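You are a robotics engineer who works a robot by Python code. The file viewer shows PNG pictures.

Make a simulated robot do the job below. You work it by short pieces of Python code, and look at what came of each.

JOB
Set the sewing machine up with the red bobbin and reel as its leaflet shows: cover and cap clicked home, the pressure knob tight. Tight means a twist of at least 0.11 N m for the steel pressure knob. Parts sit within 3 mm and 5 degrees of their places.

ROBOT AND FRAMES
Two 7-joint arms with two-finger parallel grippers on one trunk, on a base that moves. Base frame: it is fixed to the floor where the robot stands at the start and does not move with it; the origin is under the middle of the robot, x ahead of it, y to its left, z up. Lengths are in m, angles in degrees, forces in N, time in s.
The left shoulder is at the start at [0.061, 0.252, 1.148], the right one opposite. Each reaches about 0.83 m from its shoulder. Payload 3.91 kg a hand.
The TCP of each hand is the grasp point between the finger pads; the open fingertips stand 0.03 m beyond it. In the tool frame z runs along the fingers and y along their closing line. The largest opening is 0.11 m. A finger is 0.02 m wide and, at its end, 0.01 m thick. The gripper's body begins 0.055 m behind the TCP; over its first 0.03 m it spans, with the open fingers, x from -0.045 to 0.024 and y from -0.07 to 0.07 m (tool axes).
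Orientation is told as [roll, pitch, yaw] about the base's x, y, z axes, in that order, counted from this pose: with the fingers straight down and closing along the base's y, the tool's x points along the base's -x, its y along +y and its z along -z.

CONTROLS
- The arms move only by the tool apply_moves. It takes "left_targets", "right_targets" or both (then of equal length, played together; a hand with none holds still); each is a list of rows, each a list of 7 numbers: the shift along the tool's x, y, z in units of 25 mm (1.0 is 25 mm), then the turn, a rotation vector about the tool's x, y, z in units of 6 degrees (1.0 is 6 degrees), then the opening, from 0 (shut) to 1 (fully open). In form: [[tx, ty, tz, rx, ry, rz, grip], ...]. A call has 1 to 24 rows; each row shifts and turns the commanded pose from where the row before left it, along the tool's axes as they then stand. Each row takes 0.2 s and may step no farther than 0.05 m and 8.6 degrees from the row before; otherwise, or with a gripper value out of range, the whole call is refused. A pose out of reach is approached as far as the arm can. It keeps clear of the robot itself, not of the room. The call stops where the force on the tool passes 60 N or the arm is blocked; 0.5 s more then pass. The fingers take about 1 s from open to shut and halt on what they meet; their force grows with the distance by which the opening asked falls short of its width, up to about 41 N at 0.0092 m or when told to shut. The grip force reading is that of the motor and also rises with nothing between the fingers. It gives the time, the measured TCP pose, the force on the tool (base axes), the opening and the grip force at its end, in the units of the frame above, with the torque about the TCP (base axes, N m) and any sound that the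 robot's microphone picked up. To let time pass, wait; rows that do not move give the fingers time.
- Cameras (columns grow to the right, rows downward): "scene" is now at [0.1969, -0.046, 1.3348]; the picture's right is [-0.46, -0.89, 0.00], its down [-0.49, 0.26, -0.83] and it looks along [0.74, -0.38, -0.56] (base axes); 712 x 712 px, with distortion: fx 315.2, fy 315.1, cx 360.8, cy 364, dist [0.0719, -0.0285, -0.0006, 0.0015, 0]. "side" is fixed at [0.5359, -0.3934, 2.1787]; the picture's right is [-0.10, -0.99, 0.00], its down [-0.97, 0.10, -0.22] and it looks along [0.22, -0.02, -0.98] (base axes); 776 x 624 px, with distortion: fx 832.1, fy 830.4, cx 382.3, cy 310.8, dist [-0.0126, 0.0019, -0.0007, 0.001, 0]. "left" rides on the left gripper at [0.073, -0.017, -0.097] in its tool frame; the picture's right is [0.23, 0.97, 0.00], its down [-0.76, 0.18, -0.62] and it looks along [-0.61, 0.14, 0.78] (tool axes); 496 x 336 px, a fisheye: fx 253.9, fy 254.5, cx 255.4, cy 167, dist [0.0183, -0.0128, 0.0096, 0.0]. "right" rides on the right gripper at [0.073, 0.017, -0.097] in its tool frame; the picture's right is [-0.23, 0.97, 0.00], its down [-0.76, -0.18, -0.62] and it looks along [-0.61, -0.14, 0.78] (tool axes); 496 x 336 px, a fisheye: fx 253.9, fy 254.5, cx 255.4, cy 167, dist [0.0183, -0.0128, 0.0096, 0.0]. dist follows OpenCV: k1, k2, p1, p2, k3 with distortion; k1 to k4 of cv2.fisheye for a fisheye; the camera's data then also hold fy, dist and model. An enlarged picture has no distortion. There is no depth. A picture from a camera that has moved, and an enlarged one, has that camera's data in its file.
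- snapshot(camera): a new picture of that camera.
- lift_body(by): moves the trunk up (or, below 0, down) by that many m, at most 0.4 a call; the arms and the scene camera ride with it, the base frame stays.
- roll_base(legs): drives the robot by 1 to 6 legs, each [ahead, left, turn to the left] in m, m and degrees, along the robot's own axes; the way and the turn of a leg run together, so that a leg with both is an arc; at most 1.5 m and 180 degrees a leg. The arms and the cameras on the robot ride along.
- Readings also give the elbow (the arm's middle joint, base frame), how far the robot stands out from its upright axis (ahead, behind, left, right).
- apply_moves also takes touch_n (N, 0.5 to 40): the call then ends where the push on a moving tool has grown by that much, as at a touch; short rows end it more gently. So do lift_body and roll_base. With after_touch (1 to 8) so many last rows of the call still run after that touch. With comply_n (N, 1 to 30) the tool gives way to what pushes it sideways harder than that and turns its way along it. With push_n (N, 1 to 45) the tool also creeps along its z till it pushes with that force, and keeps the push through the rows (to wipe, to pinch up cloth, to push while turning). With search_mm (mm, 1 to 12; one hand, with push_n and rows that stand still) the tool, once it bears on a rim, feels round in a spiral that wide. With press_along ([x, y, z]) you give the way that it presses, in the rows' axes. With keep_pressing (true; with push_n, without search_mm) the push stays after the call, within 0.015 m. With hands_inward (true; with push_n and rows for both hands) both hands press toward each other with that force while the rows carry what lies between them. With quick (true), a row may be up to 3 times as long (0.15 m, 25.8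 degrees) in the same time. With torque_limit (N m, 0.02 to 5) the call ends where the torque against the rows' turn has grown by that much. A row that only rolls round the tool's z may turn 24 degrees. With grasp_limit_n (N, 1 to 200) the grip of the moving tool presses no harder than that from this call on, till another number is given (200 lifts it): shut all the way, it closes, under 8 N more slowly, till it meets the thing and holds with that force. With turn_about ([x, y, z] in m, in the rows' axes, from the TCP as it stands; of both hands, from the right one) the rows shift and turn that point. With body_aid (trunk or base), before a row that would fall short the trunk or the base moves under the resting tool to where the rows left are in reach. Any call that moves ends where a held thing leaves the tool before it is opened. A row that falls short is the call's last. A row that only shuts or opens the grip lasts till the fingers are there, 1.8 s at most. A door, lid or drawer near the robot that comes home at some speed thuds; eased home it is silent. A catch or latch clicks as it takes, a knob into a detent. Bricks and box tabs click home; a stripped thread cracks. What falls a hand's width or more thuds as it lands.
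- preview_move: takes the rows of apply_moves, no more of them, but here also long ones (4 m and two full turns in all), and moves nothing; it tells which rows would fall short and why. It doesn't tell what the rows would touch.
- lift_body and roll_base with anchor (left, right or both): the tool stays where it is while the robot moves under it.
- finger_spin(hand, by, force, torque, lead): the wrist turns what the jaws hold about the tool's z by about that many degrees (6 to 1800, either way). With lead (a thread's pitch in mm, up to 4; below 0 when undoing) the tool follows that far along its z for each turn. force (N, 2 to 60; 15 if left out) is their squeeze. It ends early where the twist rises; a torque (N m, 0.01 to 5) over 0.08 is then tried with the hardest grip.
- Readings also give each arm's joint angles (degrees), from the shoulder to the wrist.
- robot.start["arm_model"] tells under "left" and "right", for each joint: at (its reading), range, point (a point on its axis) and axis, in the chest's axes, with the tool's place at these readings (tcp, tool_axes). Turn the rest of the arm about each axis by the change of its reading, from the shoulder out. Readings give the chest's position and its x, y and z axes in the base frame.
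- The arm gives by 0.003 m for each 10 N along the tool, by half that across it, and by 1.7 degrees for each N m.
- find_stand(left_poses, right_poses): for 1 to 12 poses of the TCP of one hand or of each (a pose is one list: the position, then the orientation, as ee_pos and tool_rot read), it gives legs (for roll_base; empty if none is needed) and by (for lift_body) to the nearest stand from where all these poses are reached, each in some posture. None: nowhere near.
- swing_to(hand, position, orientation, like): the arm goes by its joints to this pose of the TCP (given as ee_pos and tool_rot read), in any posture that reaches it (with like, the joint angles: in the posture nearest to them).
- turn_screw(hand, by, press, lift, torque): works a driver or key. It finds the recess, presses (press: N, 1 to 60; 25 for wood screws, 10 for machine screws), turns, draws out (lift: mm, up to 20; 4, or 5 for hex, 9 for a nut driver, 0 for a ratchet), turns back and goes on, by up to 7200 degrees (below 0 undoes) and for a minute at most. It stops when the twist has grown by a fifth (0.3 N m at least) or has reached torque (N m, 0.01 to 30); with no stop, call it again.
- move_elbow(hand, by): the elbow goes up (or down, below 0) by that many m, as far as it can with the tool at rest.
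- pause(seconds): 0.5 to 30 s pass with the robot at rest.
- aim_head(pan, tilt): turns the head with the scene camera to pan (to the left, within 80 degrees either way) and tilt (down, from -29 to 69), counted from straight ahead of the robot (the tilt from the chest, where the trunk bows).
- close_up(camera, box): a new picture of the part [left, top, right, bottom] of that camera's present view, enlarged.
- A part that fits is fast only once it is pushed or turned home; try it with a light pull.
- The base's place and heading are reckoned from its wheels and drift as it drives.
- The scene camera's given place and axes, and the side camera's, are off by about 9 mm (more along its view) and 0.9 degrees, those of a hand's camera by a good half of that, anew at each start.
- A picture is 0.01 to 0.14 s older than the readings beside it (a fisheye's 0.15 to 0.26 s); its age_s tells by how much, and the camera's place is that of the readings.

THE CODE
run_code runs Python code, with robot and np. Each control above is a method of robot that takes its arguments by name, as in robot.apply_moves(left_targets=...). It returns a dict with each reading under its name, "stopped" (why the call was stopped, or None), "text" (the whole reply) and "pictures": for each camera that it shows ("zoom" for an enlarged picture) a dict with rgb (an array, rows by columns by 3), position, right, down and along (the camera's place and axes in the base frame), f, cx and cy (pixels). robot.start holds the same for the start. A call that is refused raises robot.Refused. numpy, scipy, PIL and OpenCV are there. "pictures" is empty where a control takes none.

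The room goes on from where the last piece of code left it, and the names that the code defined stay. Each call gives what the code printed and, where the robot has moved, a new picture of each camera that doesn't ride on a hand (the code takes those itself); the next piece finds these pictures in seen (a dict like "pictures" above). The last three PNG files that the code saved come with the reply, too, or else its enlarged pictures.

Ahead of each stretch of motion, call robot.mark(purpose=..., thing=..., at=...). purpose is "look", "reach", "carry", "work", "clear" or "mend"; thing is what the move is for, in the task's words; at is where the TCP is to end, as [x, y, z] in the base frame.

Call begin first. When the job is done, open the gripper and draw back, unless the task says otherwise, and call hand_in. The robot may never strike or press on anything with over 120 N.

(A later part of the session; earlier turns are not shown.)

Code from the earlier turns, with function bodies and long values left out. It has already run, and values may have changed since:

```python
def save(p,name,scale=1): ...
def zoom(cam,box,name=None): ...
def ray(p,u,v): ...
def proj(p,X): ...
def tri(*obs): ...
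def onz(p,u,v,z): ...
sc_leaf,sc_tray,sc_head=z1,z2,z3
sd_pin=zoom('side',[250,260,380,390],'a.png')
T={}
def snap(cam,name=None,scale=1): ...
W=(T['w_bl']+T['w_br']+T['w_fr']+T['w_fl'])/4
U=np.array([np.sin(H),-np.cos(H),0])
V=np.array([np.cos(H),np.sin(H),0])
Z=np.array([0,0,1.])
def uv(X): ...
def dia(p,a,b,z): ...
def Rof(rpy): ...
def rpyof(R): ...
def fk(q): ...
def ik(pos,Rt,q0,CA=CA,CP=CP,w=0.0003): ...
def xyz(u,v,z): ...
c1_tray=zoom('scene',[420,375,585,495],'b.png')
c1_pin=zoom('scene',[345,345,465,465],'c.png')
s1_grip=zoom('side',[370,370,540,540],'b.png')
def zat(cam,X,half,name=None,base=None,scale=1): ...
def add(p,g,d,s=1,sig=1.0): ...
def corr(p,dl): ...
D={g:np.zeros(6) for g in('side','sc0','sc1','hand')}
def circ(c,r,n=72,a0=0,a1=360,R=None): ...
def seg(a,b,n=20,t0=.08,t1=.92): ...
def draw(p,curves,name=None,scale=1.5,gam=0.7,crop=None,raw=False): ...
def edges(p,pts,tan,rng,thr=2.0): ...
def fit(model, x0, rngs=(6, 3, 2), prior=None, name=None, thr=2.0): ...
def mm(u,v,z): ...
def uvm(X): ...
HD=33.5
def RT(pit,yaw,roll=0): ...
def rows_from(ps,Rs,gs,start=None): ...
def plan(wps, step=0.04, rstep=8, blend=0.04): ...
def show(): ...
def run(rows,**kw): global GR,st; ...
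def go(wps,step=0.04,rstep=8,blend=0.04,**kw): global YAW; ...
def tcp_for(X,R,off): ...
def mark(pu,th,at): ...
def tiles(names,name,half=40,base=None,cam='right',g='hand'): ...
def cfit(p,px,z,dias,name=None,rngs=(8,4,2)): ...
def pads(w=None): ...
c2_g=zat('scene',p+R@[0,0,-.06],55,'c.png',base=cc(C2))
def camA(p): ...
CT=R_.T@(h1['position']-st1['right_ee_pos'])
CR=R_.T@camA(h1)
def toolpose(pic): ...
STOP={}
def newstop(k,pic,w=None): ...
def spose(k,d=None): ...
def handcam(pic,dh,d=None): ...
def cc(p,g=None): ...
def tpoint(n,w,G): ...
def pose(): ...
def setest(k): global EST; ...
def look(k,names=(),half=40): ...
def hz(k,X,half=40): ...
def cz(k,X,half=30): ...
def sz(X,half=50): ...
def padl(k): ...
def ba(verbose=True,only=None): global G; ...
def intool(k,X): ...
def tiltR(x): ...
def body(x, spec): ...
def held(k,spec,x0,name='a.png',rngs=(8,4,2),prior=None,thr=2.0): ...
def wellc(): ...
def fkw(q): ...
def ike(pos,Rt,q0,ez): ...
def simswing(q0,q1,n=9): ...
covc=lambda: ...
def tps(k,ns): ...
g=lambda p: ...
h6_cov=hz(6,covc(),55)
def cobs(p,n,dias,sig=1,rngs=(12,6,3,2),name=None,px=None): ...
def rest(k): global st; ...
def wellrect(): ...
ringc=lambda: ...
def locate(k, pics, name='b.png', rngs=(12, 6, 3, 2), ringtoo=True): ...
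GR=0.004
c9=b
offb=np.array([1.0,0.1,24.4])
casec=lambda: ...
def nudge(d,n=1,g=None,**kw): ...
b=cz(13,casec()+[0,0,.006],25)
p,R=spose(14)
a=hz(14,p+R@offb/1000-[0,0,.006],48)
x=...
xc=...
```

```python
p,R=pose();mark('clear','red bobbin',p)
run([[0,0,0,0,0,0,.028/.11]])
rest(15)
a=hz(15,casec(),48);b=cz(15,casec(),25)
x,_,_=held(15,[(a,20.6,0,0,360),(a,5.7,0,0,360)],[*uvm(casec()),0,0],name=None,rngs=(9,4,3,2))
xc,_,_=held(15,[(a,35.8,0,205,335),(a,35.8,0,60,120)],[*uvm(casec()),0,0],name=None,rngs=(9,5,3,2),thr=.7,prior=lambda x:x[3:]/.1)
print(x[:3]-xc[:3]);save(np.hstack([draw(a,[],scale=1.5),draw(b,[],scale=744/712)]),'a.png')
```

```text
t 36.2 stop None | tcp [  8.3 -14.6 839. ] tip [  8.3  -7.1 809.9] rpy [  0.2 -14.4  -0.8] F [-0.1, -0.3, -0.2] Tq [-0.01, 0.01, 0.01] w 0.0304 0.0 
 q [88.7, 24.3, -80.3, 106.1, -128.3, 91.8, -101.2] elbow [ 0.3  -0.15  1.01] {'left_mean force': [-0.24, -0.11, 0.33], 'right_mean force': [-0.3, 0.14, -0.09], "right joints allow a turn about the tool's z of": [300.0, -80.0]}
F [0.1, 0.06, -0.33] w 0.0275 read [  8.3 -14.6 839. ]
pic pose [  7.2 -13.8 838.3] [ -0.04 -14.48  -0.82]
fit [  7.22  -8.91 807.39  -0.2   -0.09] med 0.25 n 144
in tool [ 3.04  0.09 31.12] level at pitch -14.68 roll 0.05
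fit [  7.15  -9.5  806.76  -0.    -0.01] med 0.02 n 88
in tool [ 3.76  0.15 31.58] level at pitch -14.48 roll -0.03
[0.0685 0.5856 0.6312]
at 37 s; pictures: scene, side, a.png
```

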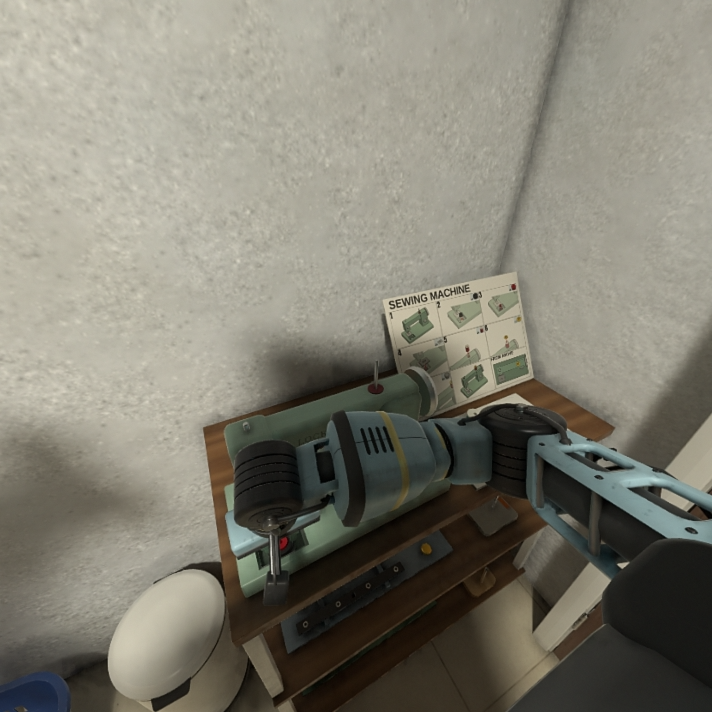

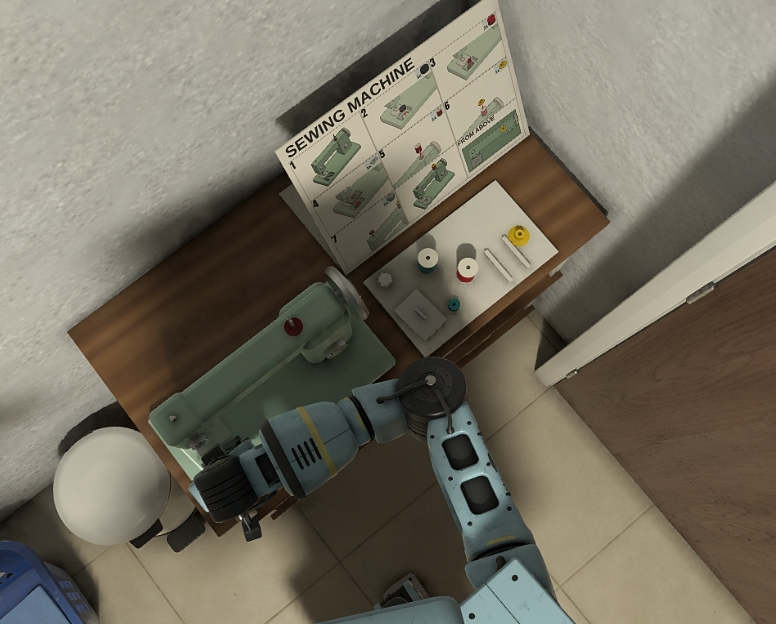

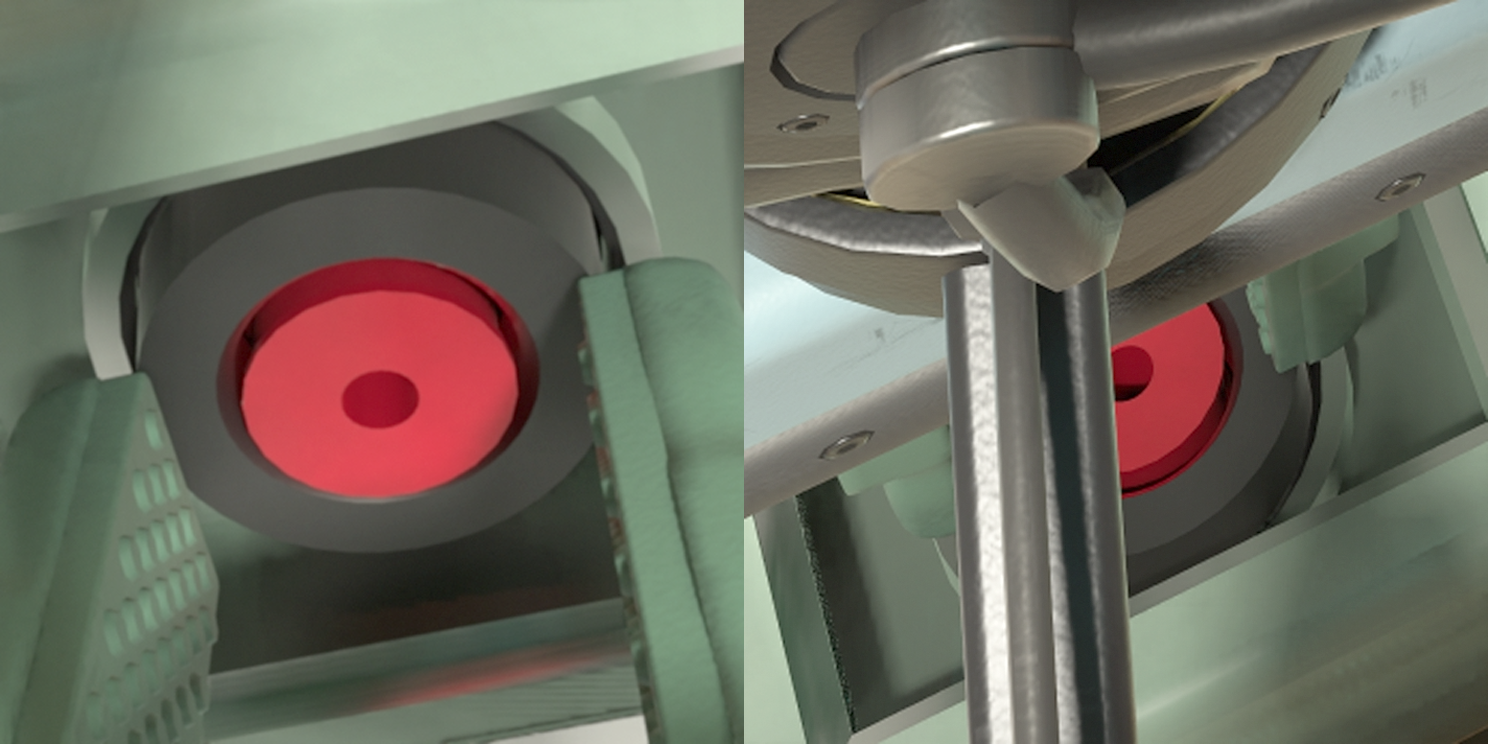

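```python
def rect(c,ang,L,Wd,R=None):
    a=np.radians(ang);e1=np.cos(a)*U+np.sin(a)*V;e2=np.cross(Z,e1)
    if R is not None: e1,e2=R@e1,R@e2
    return [c+(s1*L*e1+s2*Wd*e2)/2000 for s1,s2 in((-1,-1),(1,-1),(1,1),(-1,1))]
def sides(P_,n=20): return [seg(P_[i],P_[(i+1)%4],n) for i in range(4)]
d=T['cov1']-T['cov2']+T['cov4']-T['cov3'];cang=np.degrees(np.arctan2(d@V,d@U));print(cang,uvm(covc()),np.linalg.norm(d)/2,np.linalg.norm(T['cov1']-T['cov4']+T['cov2']-T['cov3'])/2)
d=T['w_br']-T['w_bl']+T['w_fr']-T['w_fl'];wang=np.degrees(np.arctan2(d@V,d@U));print(wang,np.linalg.norm(d)/2,np.linalg.norm(T['w_br']-T['w_fr']+T['w_bl']-T['w_fl'])/2)
s_cov=sz(covc(),45)
hc=lambda h:sides(rect(covc()+[0,0,h/1000],cang,24,6),8)
save(np.hstack([draw(p_,hc(8)+hc(0),crop=20) for p_ in(s_cov,sc_tray,c1_tray,h6_cov)]),'a.png')
def ucirc(u,v,z,r):
    a=np.linspace(0,2*np.pi,60);return mm(u,v,z)+np.outer(np.cos(a),V)*r/1000+np.outer(np.sin(a),Z)*r/1000
wh=[ucirc(305,64,945,47),ucirc(320,64,945,47),rect(mm(247,64,820),-.6,90,80)]
save(np.hstack([draw(p_,[np.array(w_) for w_ in wh],crop=20) for p_ in(sd_pin,c1_pin,sc_leaf)]),'b.png')
import itertools
def boxe(lo_,hi_,n=8):
    Cn=np.array(list(itertools.product(*zip(lo_,hi_))),float)
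    return np.concatenate([seg(Cn[i],Cn[j],n,0,1) for i in range(8) for j in range(i) if (Cn[i]!=Cn[j]).sum()==1])
def tcirc(r,z): a=np.linspace(0,2*np.pi,40);return np.stack([r*np.cos(a),r*np.sin(a),z+0*a],1)
camp=CT*1000+CR@D['hand'][:3]
GM=[boxe((-45,-56,-100),(23,56,-55)),camp+boxe((-12,-12,-28),(12,12,-3),5)@CR.T,tcirc(37,-120),tcirc(37,-130)]
def gm(p,R): return [p+g_@R.T/1000 for g_ in GM]
s1_grip['g']='side'
save(np.hstack([draw(c9,gm(*spose(9)),scale=1),draw(c2_g,gm(*spose(2)),scale=1),draw(s1_grip,gm(*spose(1)),scale=712/628)]),'c.png')
```

```text
95.14228099070073 [407.468  -13.1406 790.6357] 0.07432313196142445 0.05432248597782495
-0.5732293639944888 0.07591447141141834 0.05566685147993317
at 37 s; pictures: a.png, b.png
```

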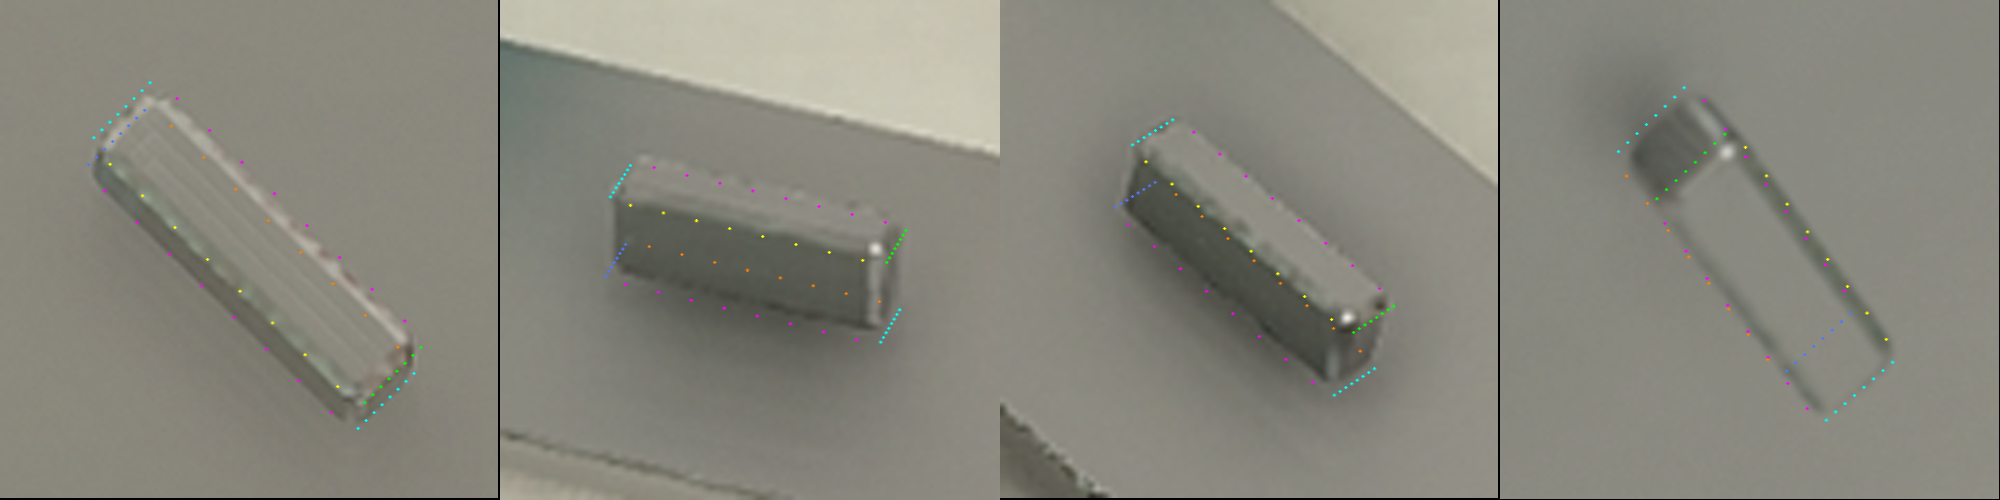

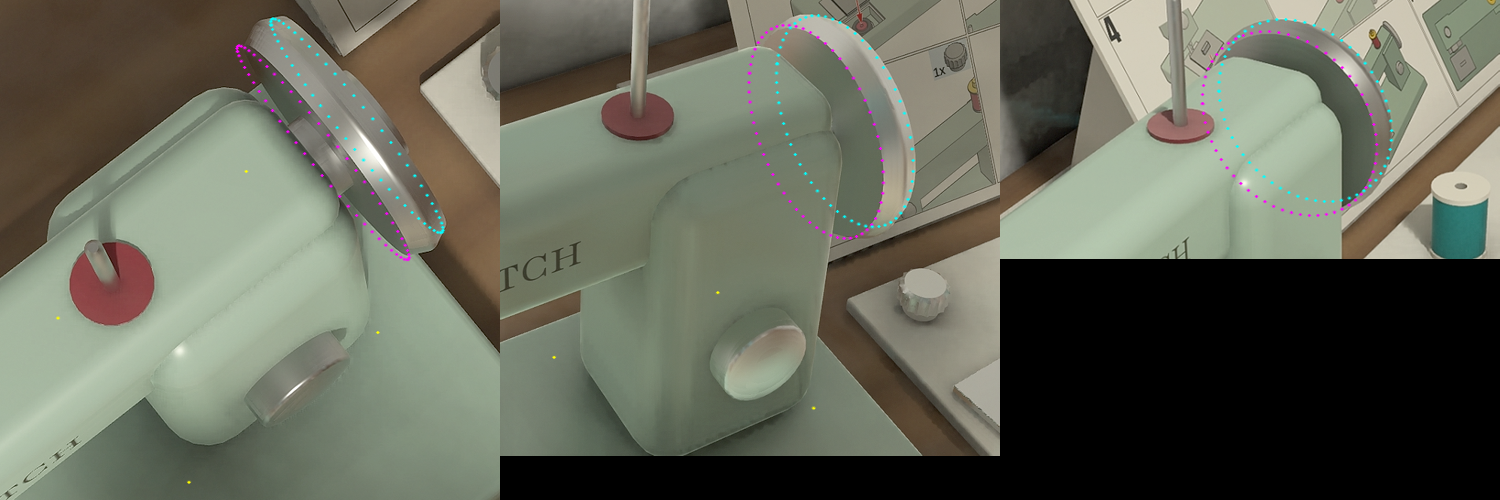

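```python
save(np.hstack([draw(c9,gm(*spose(9)),scale=1),draw(s1_grip,gm(*spose(1)),scale=712/628)]),'c.png')
def dmach(X):
    Q=np.stack([(X-W)@U,(X-W)@V,X[:,2]],1)*1000
    def bx(l,h): return np.linalg.norm(np.maximum(0,np.maximum(np.array(l)-Q,Q-np.array(h))),axis=1)
    wheel=np.hypot(np.maximum(0,np.maximum(304-Q[:,0],Q[:,0]-323)),np.maximum(0,np.hypot(Q[:,1]-63,Q[:,2]-945)-49))
    return dict(wheel=wheel.min().round(),pillar=bx((205,22,815),(293,106,985)).min().round(),dial=bx((228,9,858),(272,25,902)).min().round(),arm=bx((-26,35,870),(290,98,990)).min().round(),hdial=bx((-12,23,910),(22,40,946)).min().round())
def solid(q):
    p,R,pts=fkw(q);return p,R,pts
def sphere(c,r):
    d=np.random.RandomState(0).randn(1500,3);return c+r*d/np.linalg.norm(d,axis=1)[:,None]
def clear(p,R,el=None):
    GS_=[boxe((-45,-56,-100),(23,56,-55),30),camp+boxe((-14,-14,-30),(14,14,0),10)@CR.T,np.concatenate([tcirc(40,z) for z in range(-150,-99,5)])]
    for n,g_ in zip(('block','camera','flange'),GS_): print(' ',n,{k:int(v) for k,v in dmach(p+g_@R.T/1000).items()})
    print('  wrist',{k:int(v) for k,v in dmach(sphere(p-R[:,2]*.19,.058)).items()})
oc=(-15,cang-180);gc=tcp_for(covc()+[0,0,.0028],RT(*oc),[2,0,30])
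for dz in(0,.03,.06): print(dz);clear(gc+[0,0,dz],RT(*oc))
```

```text
0
  block {'wheel': 26, 'pillar': 56, 'dial': 78, 'arm': 59, 'hdial': 327}
  camera {'wheel': 12, 'pillar': 11, 'dial': 8, 'arm': 24, 'hdial': 257}
  flange {'wheel': 13, 'pillar': 41, 'dial': 68, 'arm': 51, 'hdial': 305}
  wrist {'wheel': 3, 'pillar': 18, 'dial': 77, 'arm': 26, 'hdial': 281}
0.03
  block {'wheel': 26, 'pillar': 56, 'dial': 86, 'arm': 59, 'hdial': 327}
  camera {'wheel': 7, 'pillar': 11, 'dial': 29, 'arm': 24, 'hdial': 257}
  flange {'wheel': 19, 'pillar': 41, 'dial': 78, 'arm': 51, 'hdial': 308}
  wrist {'wheel': 21, 'pillar': 31, 'dial': 101, 'arm': 37, 'hdial': 287}
0.06
  block {'wheel': 26, 'pillar': 56, 'dial': 94, 'arm': 59, 'hdial': 328}
  camera {'wheel': 5, 'pillar': 11, 'dial': 53, 'arm': 24, 'hdial': 258}
  flange {'wheel': 25, 'pillar': 48, 'dial': 96, 'arm': 56, 'hdial': 313}
  wrist {'wheel': 44, 'pillar': 51, 'dial': 127, 'arm': 54, 'hdial': 297}
at 37 s; pictures: c.png
```

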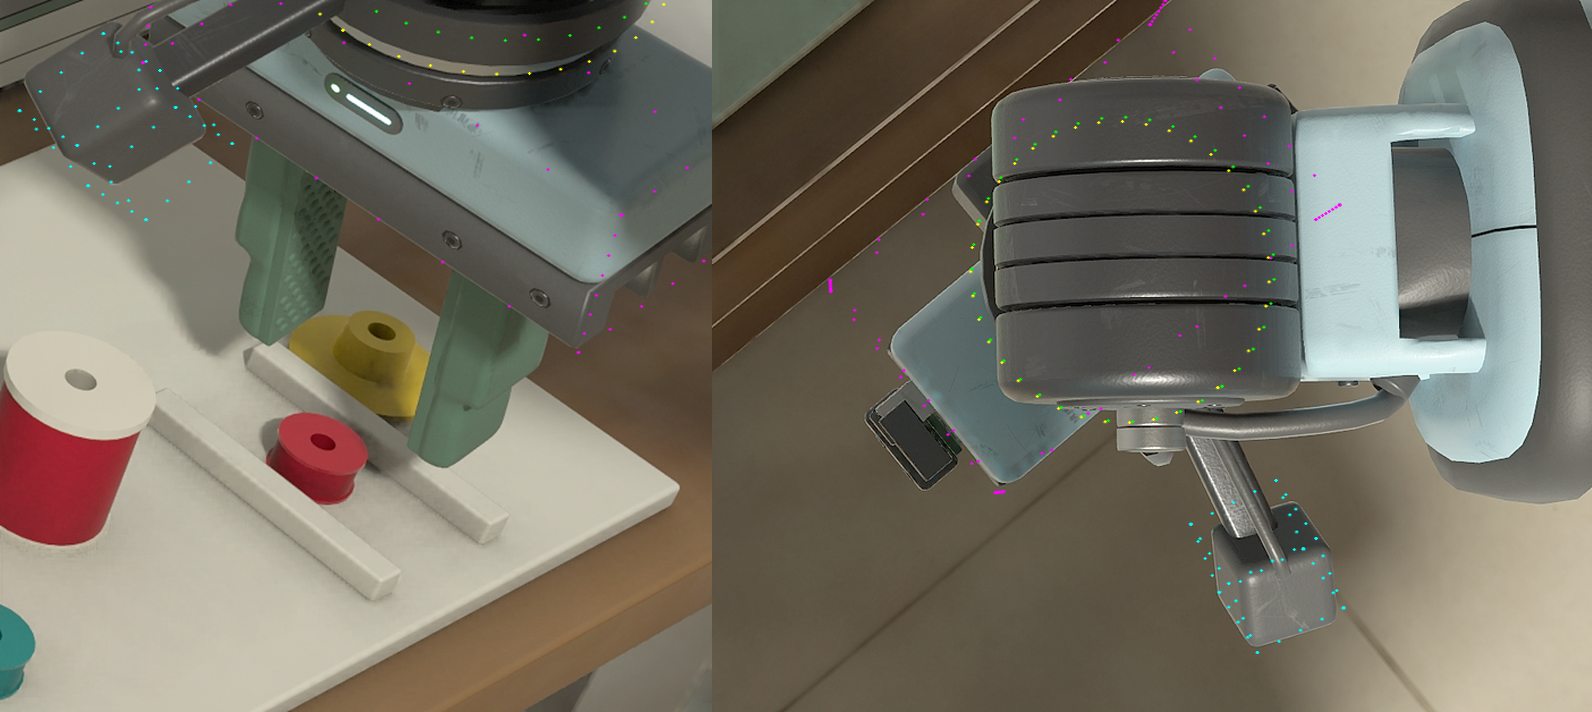

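```python
oc=(-13,cang-180);gc=tcp_for(covc()+[0,0,.0024],RT(*oc),[1.5,0,30]);hcv=gc+[0,0,.02]-V*.003
clear(gc,RT(*oc))
p,R=pose();o2=(-14.4,-.8)
wp=[(p+[0,0,.035],o2,.028),(p+[0,0,.07]-V*.03,o2,.04),(mm(150,-95,910),(-14,-25),.04),(mm(385,-105,885),(-13,-84),.04),(hcv-V*.04+[0,0,.015],oc,.04),(hcv,oc,.04)]
rows,X=plan(wp,step=.035,blend=.05);print(len(rows),robot.preview_move(right_targets=rows[:24])['text'])
def mind(X):
    out=[]
    for x in X:
        R=RT(*x[3:6]);pts=np.concatenate([x[:3]+g_@R.T/1000 for g_ in GM]+[sphere(x[:3]-R[:,2]*.19,.051)]);out.append(int(min(dmach(pts).values())))
    return out
print(mind(X))
if min(mind(X)[2:])>=8:
    mark('reach','cover',gc)
    go(wp,step=.035,blend=.05);print(uvm(hcv));rest(16)
    a=hz(16,covc(),100);b=cz(16,covc()+[0,0,.06],62)
    cv_=sides([T['cov%d'%i] for i in(1,2,3,4)])
    save(np.hstack([draw(a,padl(16)+cv_,scale=1.5),draw(b,padl(16)+cv_+[tps(16,['s1','s2','s3','s4'])],scale=744/712)]),'a.png')
```

```text
block {'wheel': 29, 'pillar': 59, 'dial': 82, 'arm': 62, 'hdial': 330}
  camera {'wheel': 9, 'pillar': 11, 'dial': 12, 'arm': 24, 'hdial': 260}
  flange {'wheel': 17, 'pillar': 46, 'dial': 72, 'arm': 55, 'hdial': 310}
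  wrist {'wheel': 7, 'pillar': 23, 'dial': 82, 'arm': 31, 'hdial': 288}
18 every row is in reach
[8, 19, 44, 53, 60, 70, 74, 75, 63, 59, 58, 52, 56, 65, 56, 36, 27, 11]
t 40.7 stop None | tcp [402.7 -14.8 843.5] tip [409.3 -14.1 814.3] rpy [  0.1 -12.9 -84.8] F [-0.3, -0.5, 0.5] Tq [0.02, 0.0, 0.01] w 0.0385 0.0 
 q [81.3, 66.9, -66.9, 99.1, -116.0, 88.8, -64.1] elbow [ 0.49 -0.3   1.07] {"right joints allow a turn about the tool's z of": [240.0, -110.0]}
[402.2023 -16.6145 842.6042]
F [0.23, 0.13, -0.26] w 0.0385 read [402.5 -15.1 843.6]
pic pose [401.1 -14.3 844.4] [  0.23 -12.89 -84.69]
at 41 s; pictures: scene, side, a.png
```

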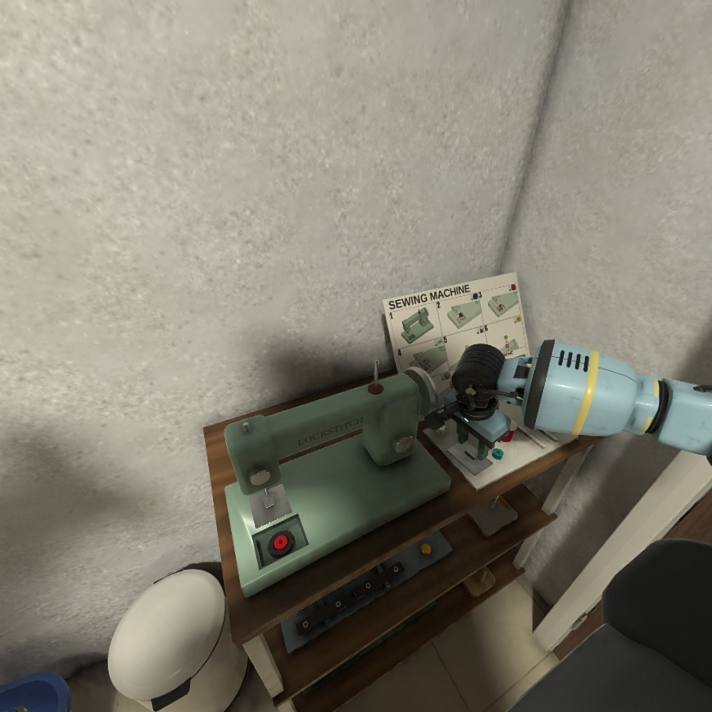

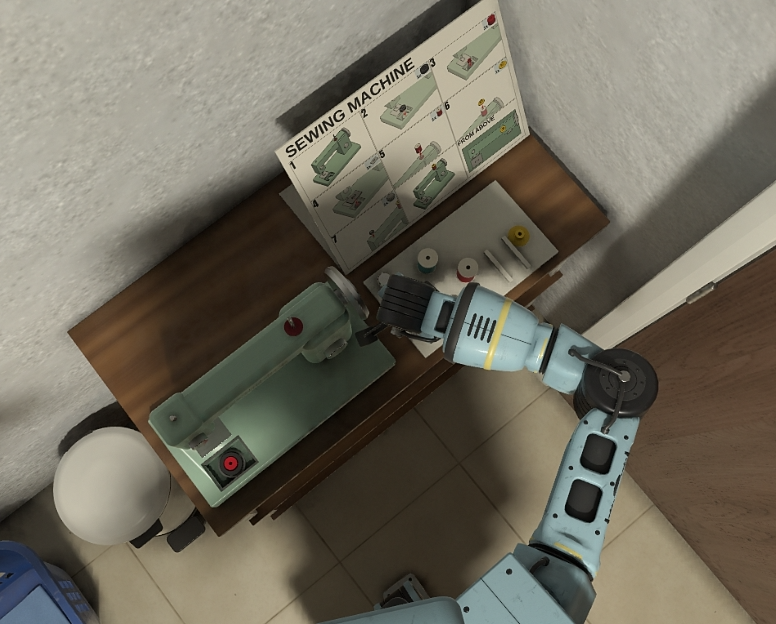

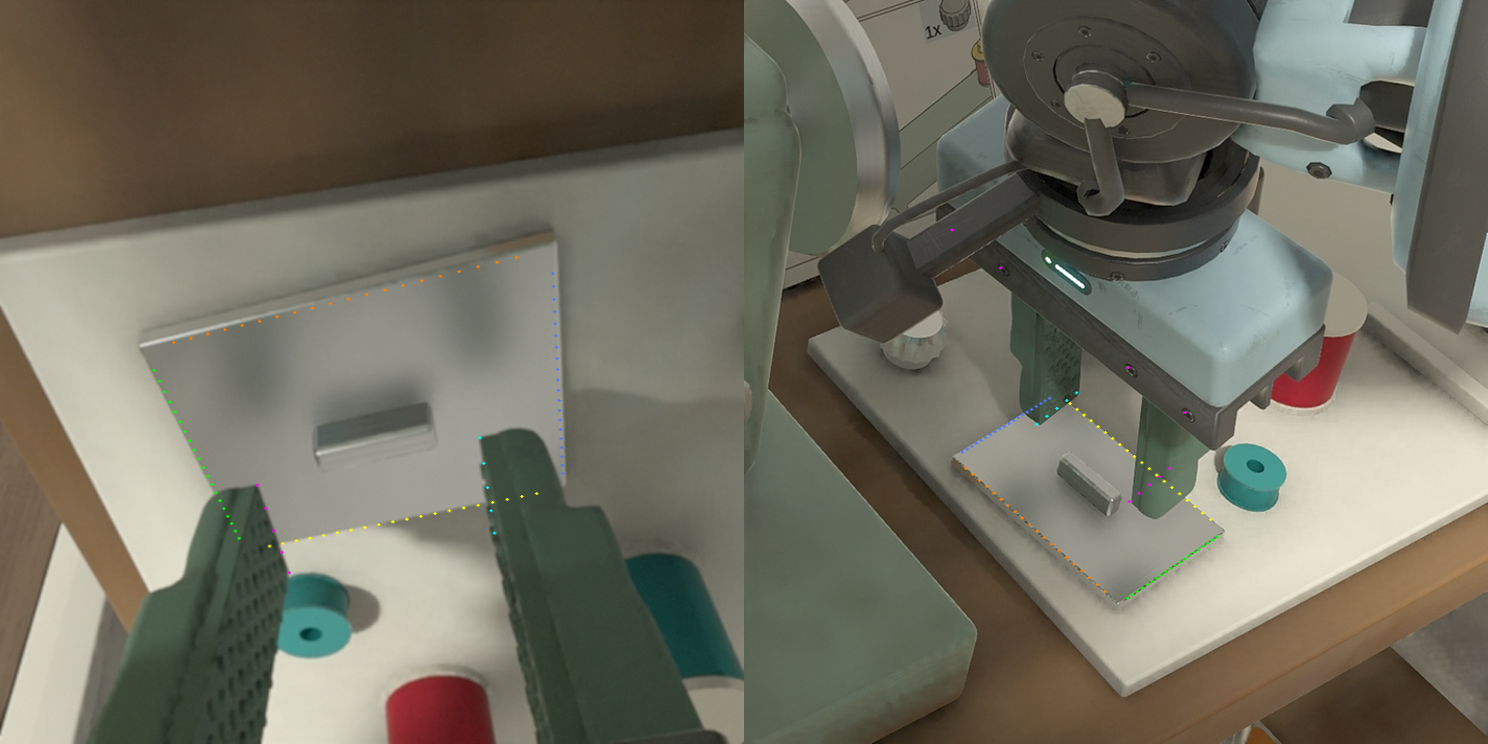

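```python
h16,c16=a,b
add(a,'hand',{'cov3':(139,347),'cov4':(556,240),'tealbob':(311,634),'@16:mp':(257,485),'@16:pp':(481,436)},1.5,.8)
add(b,'sc1',{'@16:s2':(1004.5-744,269),'@16:s3':(1131.5-744,371),'@16:s4':(1188.5-744,415.5),'@16:pp':(1040-744,425),'@16:pm':(1079-744,393),'tealbob':(1255-744,466.5),'cov3':(1118-744,605),'cov2':(1225-744,531),'cov4':(953-744,458)},744/712,1)
ba(False,only=['cov1','cov2','cov3','cov4'])
c_w=cz(16,ringc(),35);s_w=sz(ringc(),50)
x,_,_=held(16,[(p_,d,0,0,360) for p_ in(c_w,s_w) for d in(20.6,5.7)],[*uvm(casec()),0,0],name='b.png',rngs=(5,3,2))
print(uvm(casec()))
s16=sz(mm(330,20,930),60);draw(s16,[],'c.png',1)
```

```text
rms 0.557157630698077
stop 14 [-0.   0.  -0.   0.   0.   0.  19.2] [  7.3 -13.8 838.2] [ -0.04 -14.47  -0.82]
stop 15 [-0.   0.   0.   0.   0.   0.  27.5] [  7.2 -13.8 838.3] [ -0.04 -14.48  -0.82]
stop 16 [ 0.26 -1.3  -1.07 -0.   -0.1  -0.06 38.91] [402.4 -14.8 843.3] [  0.3  -12.95 -84.76]
cov1 [431.   26.5 790.9] [0.5 0.4 0.5]
cov2 [437.4 -47.8 790.9] [0.4 0.4 0.5]
cov3 [383.6 -52.7 791. ] [0.4 0.3 0.5]
cov4 [376.5  21.1 790.9] [0.4 0.3 0.5]
fit [  7.65  -8.09 808.04  -0.05  -0.1 ] med 0.24 n 288
in tool [390.38  43.01 -53.33] level at pitch -12.86 roll 0.36
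[  7.7486  -8.794  806.6808]
at 41 s; pictures: b.png, c.png
```

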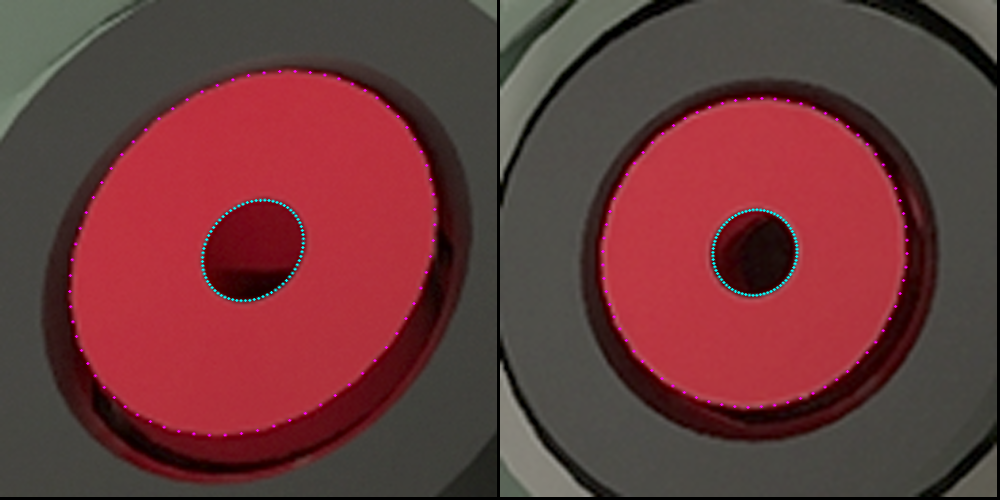

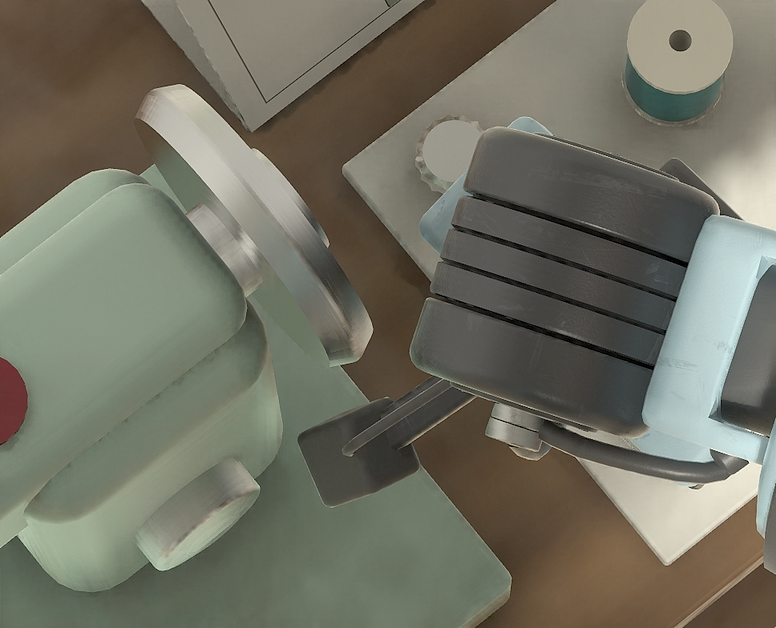

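```python
setest(16)
d=T['cov1']-T['cov2']+T['cov4']-T['cov3'];cang=np.degrees(np.arctan2(d@V,d@U));print(cang)
p,R=pose();gc=tcp_for(covc()+[0,0,.0024],R,[1.5,0,30]);dd=uvm(gc)-uvm(p);print(dd)
nudge([[dd[0],dd[1],dd[2]*.55],dd*[1,1,.85],dd],g=.033)
rest(17)
def covmodel(x,spec):
    c=mm(*x[:3]);Rr=tiltR(x);L=[]
    for p_,i,dz,t0,t1 in spec:
        P_=rect(c+Rr@[0,0,dz/1000],x[5],74.2,54.2,Rr);L.append((p_,seg(P_[i],P_[(i+1)%4],25,t0,t1)))
    return L
a=hz(17,covc(),100);b=cz(17,covc()+[0,0,.03],50)
cv_=sides([T['cov%d'%i] for i in(1,2,3,4)])
save(np.hstack([draw(a,padl(17)+cv_,scale=1.5),draw(b,padl(17)+cv_+[tps(17,['s1','s2','s3','s4'])],scale=744/712)]),'a.png')
print(intool(17,covc()))
```

```text
95.19511597785622
[ -0.4653   0.9357 -20.4672]
t 42.1 stop None | tcp [400.8 -14.9 823.6] tip [407.5 -14.1 794.4] rpy [  0.3 -13.  -84.7] F [0.2, -0.5, 1.0] Tq [-0.01, -0.01, 0.02] w 0.0344 0.0 
 q [79.6, 66.0, -67.6, 97.8, -117.4, 86.4, -63.8] elbow [ 0.48 -0.29  1.06] {"right joints allow a turn about the tool's z of": [260.0, -110.0]}
F [0.05, 0.53, 0.54] w 0.0344 read [400.9 -14.9 823.6]
pic pose [400.8 -14.2 823. ] [  0.25 -12.92 -84.65]
[ 0.97  0.24 32.67]
at 43 s; pictures: scene, side, a.png
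```

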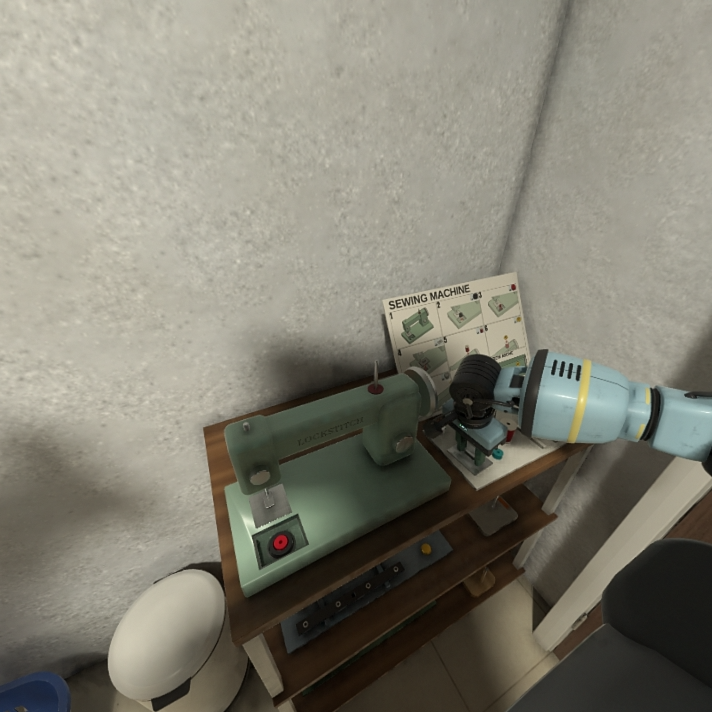

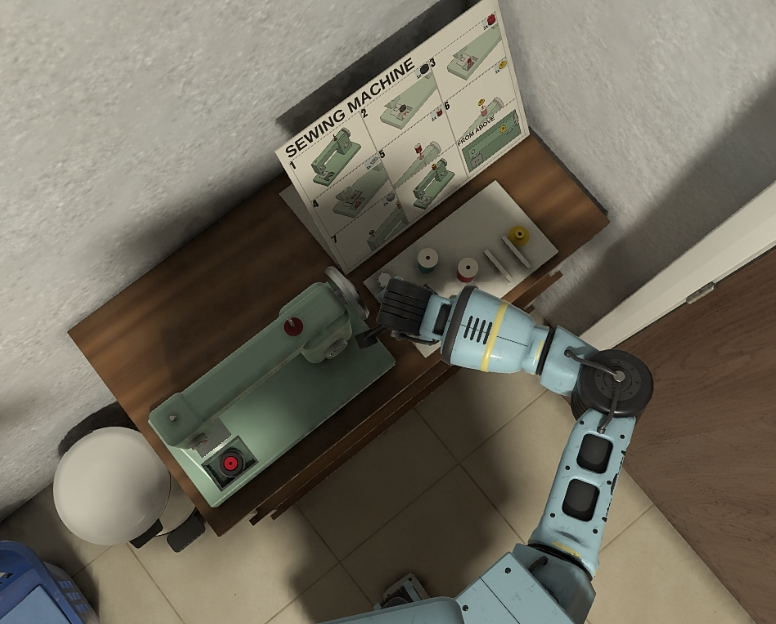

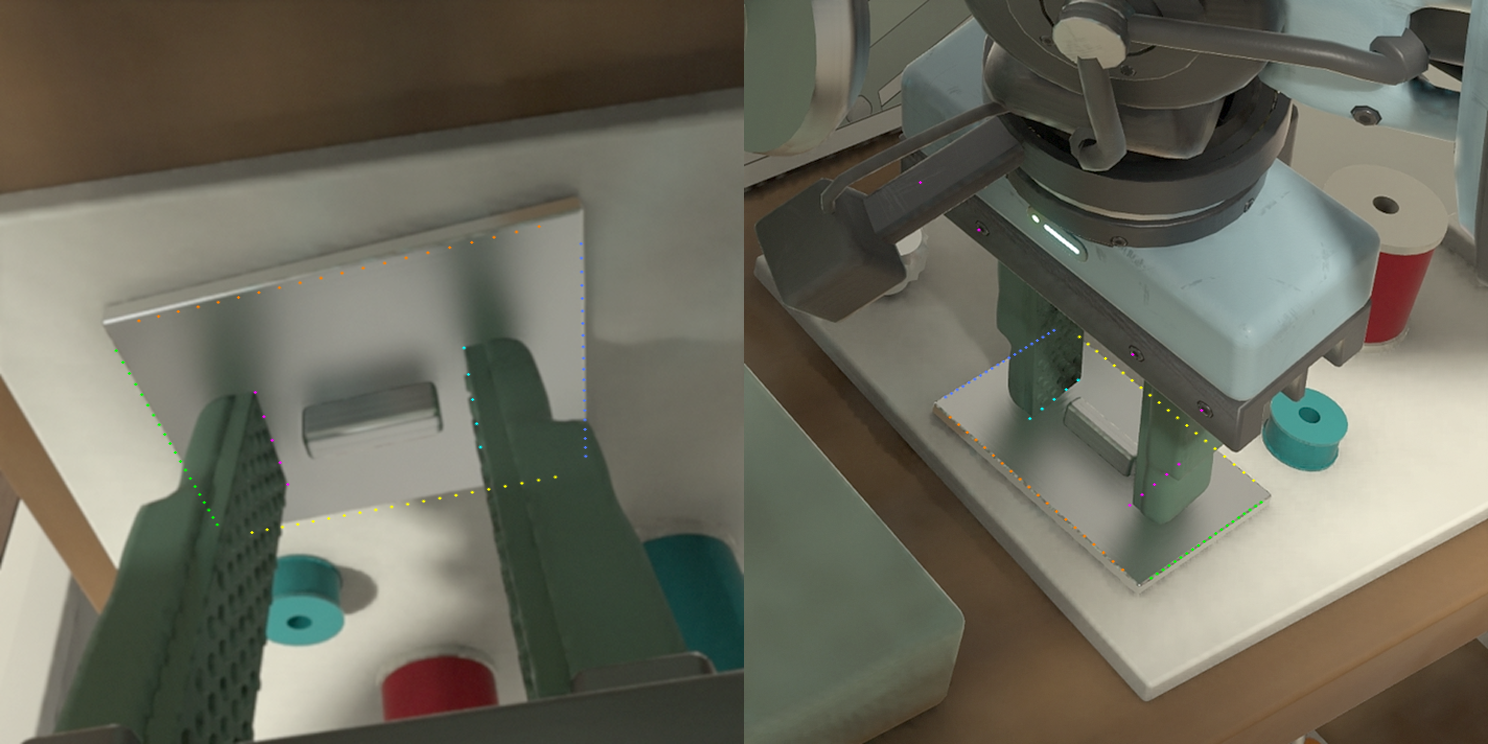

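```python
h17=a
add(a,'hand',{'cov3':(102,323),'cov4':(583,207),'tealbob':(299,622),'@17:mp':(254,391),'@17:pp':(465,346)},1.5,.8)
add(b,'sc1',{'@17:s2':(982-744,229),'@17:s3':(1137-744,354),'@17:s4':(1205.5-744,409.5),'tealbob':(1309.5-744,415),'reel':(1386-744,205)},744/712,1)
ba(False);print(intool(17,covc()))
def covfit(k,spec,x0,name='b.png',rngs=(6,3,2),prior=None,thr=1.5):
    x=fit(lambda x:covmodel(x,spec),x0,rngs=rngs,name=name,prior=prior,thr=thr);p,R=spose(k)
    off=R.T@(mm(*x[:3])-p)*1000;ax=R.T@tiltR(x)@Z;e=R.T@tiltR(x)@(np.cos(np.radians(x[5]))*U+np.sin(np.radians(x[5]))*V)
    print('in tool',off.round(2),'level at pitch %.2f roll %.2f'%(np.degrees(np.arcsin(ax[0])),np.degrees(np.arctan2(ax[1],-ax[2]))),'long axis',e);return x,off
run([[0,0,0,0,0,0,0]],grasp_limit_n=28)
look(18);STOP[18]['d']=STOP[17]['d'].copy()
a=hz(18,covc(),100);b=cz(18,covc(),32);h18=a
save(np.hstack([draw(a,padl(18)+cv_,scale=1.5),draw(b,padl(18)+cv_,scale=744/712)]),'a.png')
```

```text
rms 0.5533364054798378
stop 15 [ 0.  -0.   0.  -0.  -0.   0.  27.5] [  7.2 -13.8 838.3] [ -0.04 -14.48  -0.82]
stop 16 [ 0.18 -1.14 -1.06  0.01 -0.09 -0.04 38.91] [402.2 -14.8 843.4] [  0.3  -12.94 -84.75]
stop 17 [ 0.24 -1.    0.08 -0.03 -0.06 -0.02 34.79] [401.8 -14.6 823. ] [  0.28 -12.98 -84.67]
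[ 2.1   0.68 32.45]
t 43.8 stop None | tcp [400.9 -15.1 823.7] tip [407.6 -14.3 794.5] rpy [  0.3 -13.  -84.7] F [0.4, -0.7, -0.6] Tq [0.03, -0.01, 0.0] w 0.0234 24.3 
 q [79.5, 66.1, -67.6, 97.9, -117.4, 86.4, -63.8] elbow [ 0.48 -0.29  1.06] {'left_mean force': [-0.08, 0.12, 0.04], 'right_mean force': [-0.2, -0.06, 0.3], "right joints allow a turn about the tool's z of": [260.0, -110.0]}
pic pose [400.9 -14.4 823.1] [  0.24 -12.92 -84.65]
at 44 s; pictures: scene, side, a.png
```

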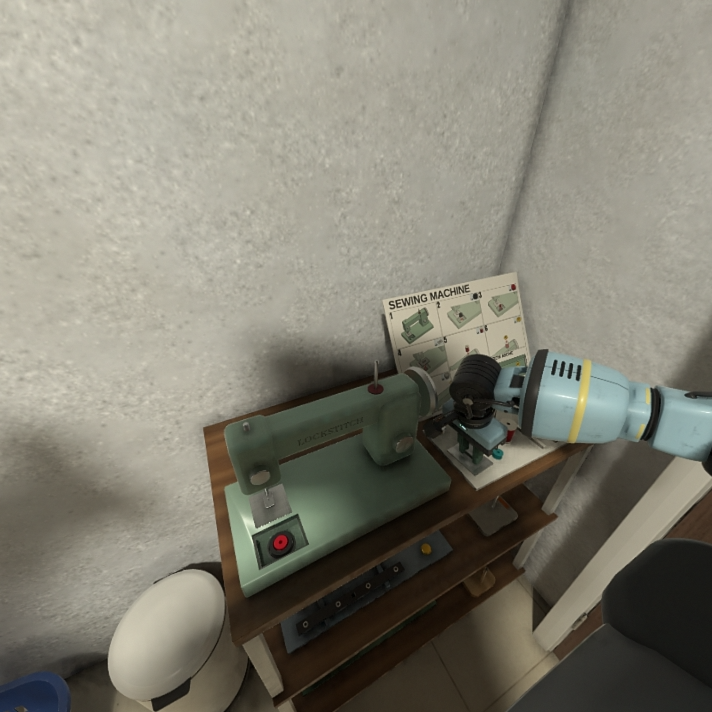

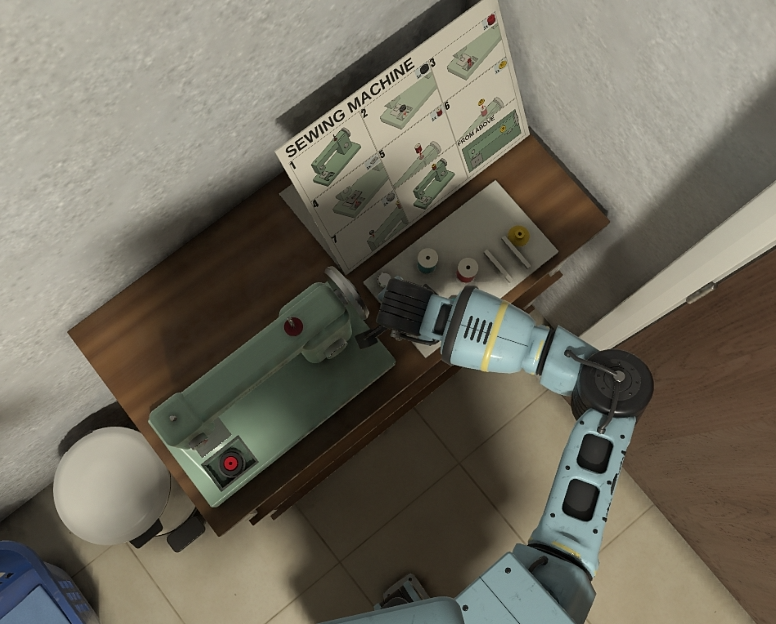

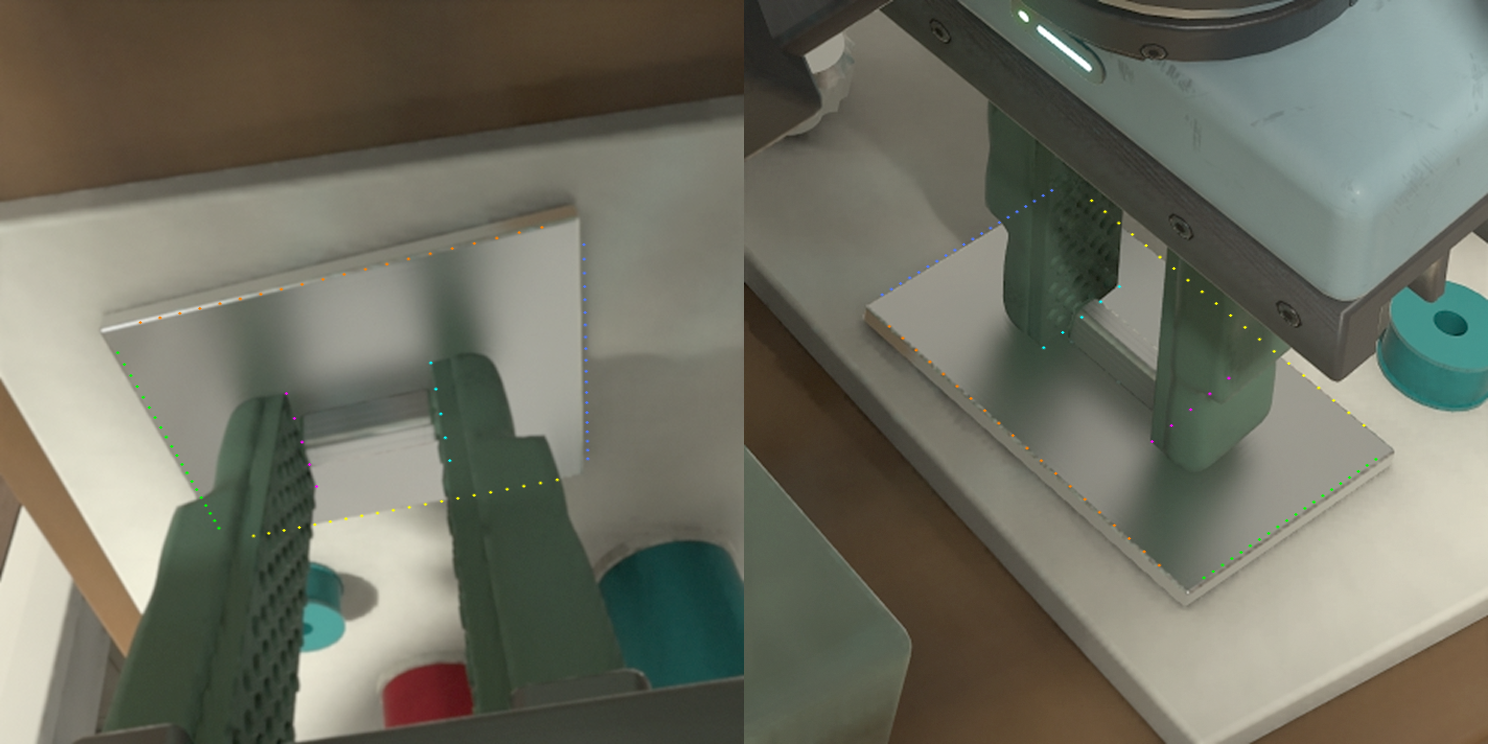

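```python
hs=lambda a:[(a,2,-3,.03,.97),(a,1,0,.35,.95),(a,3,0,.05,.6),(a,0,0,.3,.55)]
x,offc=covfit(18,hs(a)+[(b,1,0,.5,.95),(b,0,0,.03,.3),(b,2,-3,.05,.95),(b,3,-3,.05,.95)],[*(uvm(covc())+[0,-.7,0]),0,0,cang],rngs=(3,2,1.5),prior=lambda x:x[3:5]/.05)
p,R=spose(18);e=rpyof(R)-[0,0,HD];yaw_w=e[2]+(wang+180-x[5]);o3=(e[1],yaw_w,e[0]);print(o3)
setest(18)
hv=tcp_for(wellc()+[0,0,.003+.009],RT(*o3),offc)-V*.002
oc=(e[1],e[2],e[0])
wp=[(p+[0,0,.022]-V*.004,oc,0),(p+[0,0,.06]-V*.075,oc,0),(mm(320,-100,905),(e[1],-62),0),(mm(130,-75,900),(e[1],-12),0),(hv+[0,0,.025]-V*.012,o3,0),(hv,o3,0)]
rows,X=plan(wp,step=.035,blend=.04);print(len(rows),mind(X))
```

```text
fit [406.05 -14.06 791.51   0.    -0.02  95.35] med 0.15 n 199
in tool [ 2.95  0.1  31.78] level at pitch -12.96 roll 0.27 long axis [0.0005 1.     0.0046]
(np.float64(-12.982192635704383), np.float64(-0.6024677299280228), np.float64(0.27035103454280557))
17 [15, 31, 48, 60, 56, 50, 54, 52, 51, 64, 65, 64, 55, 37, 27, 14, 6]
at 44 s; pictures: b.png
```

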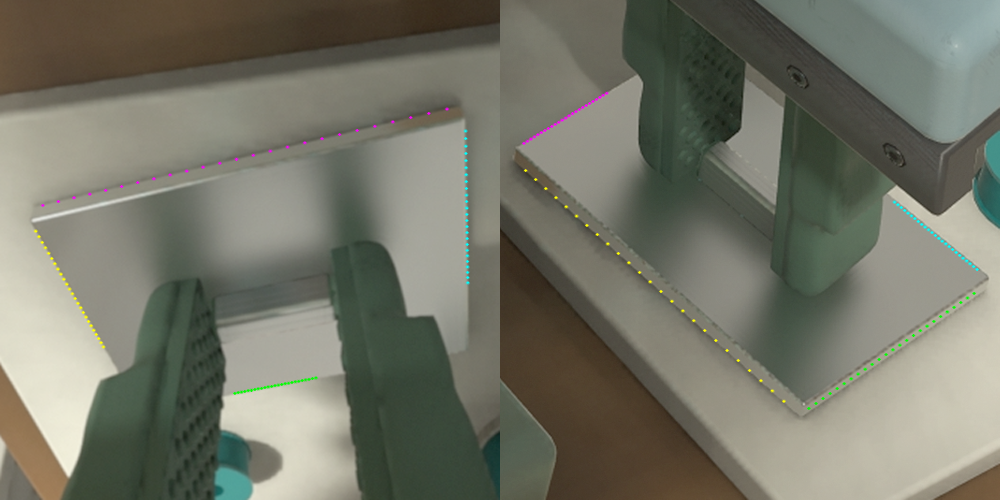

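```python
mark('carry','cover',hv-[0,0,.012])
go(wp,step=.035,blend=.04);print(uvm(hv));rest(19)
p,R=spose(19);a=hz(19,wellc()+[0,0,.005],100);b=cz(19,wellc(),45)
def covnow(k):
    p,R=spose(k);return [*uvm(p+R@offc/1000),0,0,180+rpyof(R)[2]-HD]
cv_=sides(rect(mm(*covnow(19)[:3]),covnow(19)[5],74.2,54.2))
save(np.hstack([draw(a,wellrect()+cv_,scale=1.5),draw(b,wellrect()+cv_+[tps(19,['s1','s2','s3','s4'])],scale=744/712)]),'a.png')
```

```text
t 47.7 stop None | tcp [  8.3 -12.3 859.7] tip [  8.2  -5.5 830.5] rpy [  0.4 -13.1  -0.7] F [-0.5, -0.1, -1.3] Tq [-0.03, 0.02, 0.02] w 0.0234 25.0 
 q [91.2, 24.4, -79.6, 106.2, -124.2, 92.8, -101.7] elbow [ 0.3  -0.14  1.03] {"right joints allow a turn about the tool's z of": [300.0, -80.0]}
[  7.7843 -14.7879 859.0606]
F [0.01, 0.01, -1.57] w 0.0234 read [  6.8 -11.9 859. ]
pic pose [  7.1 -12.5 858.5] [  0.37 -12.9   -0.72]
at 48 s; pictures: scene, side, a.png
```

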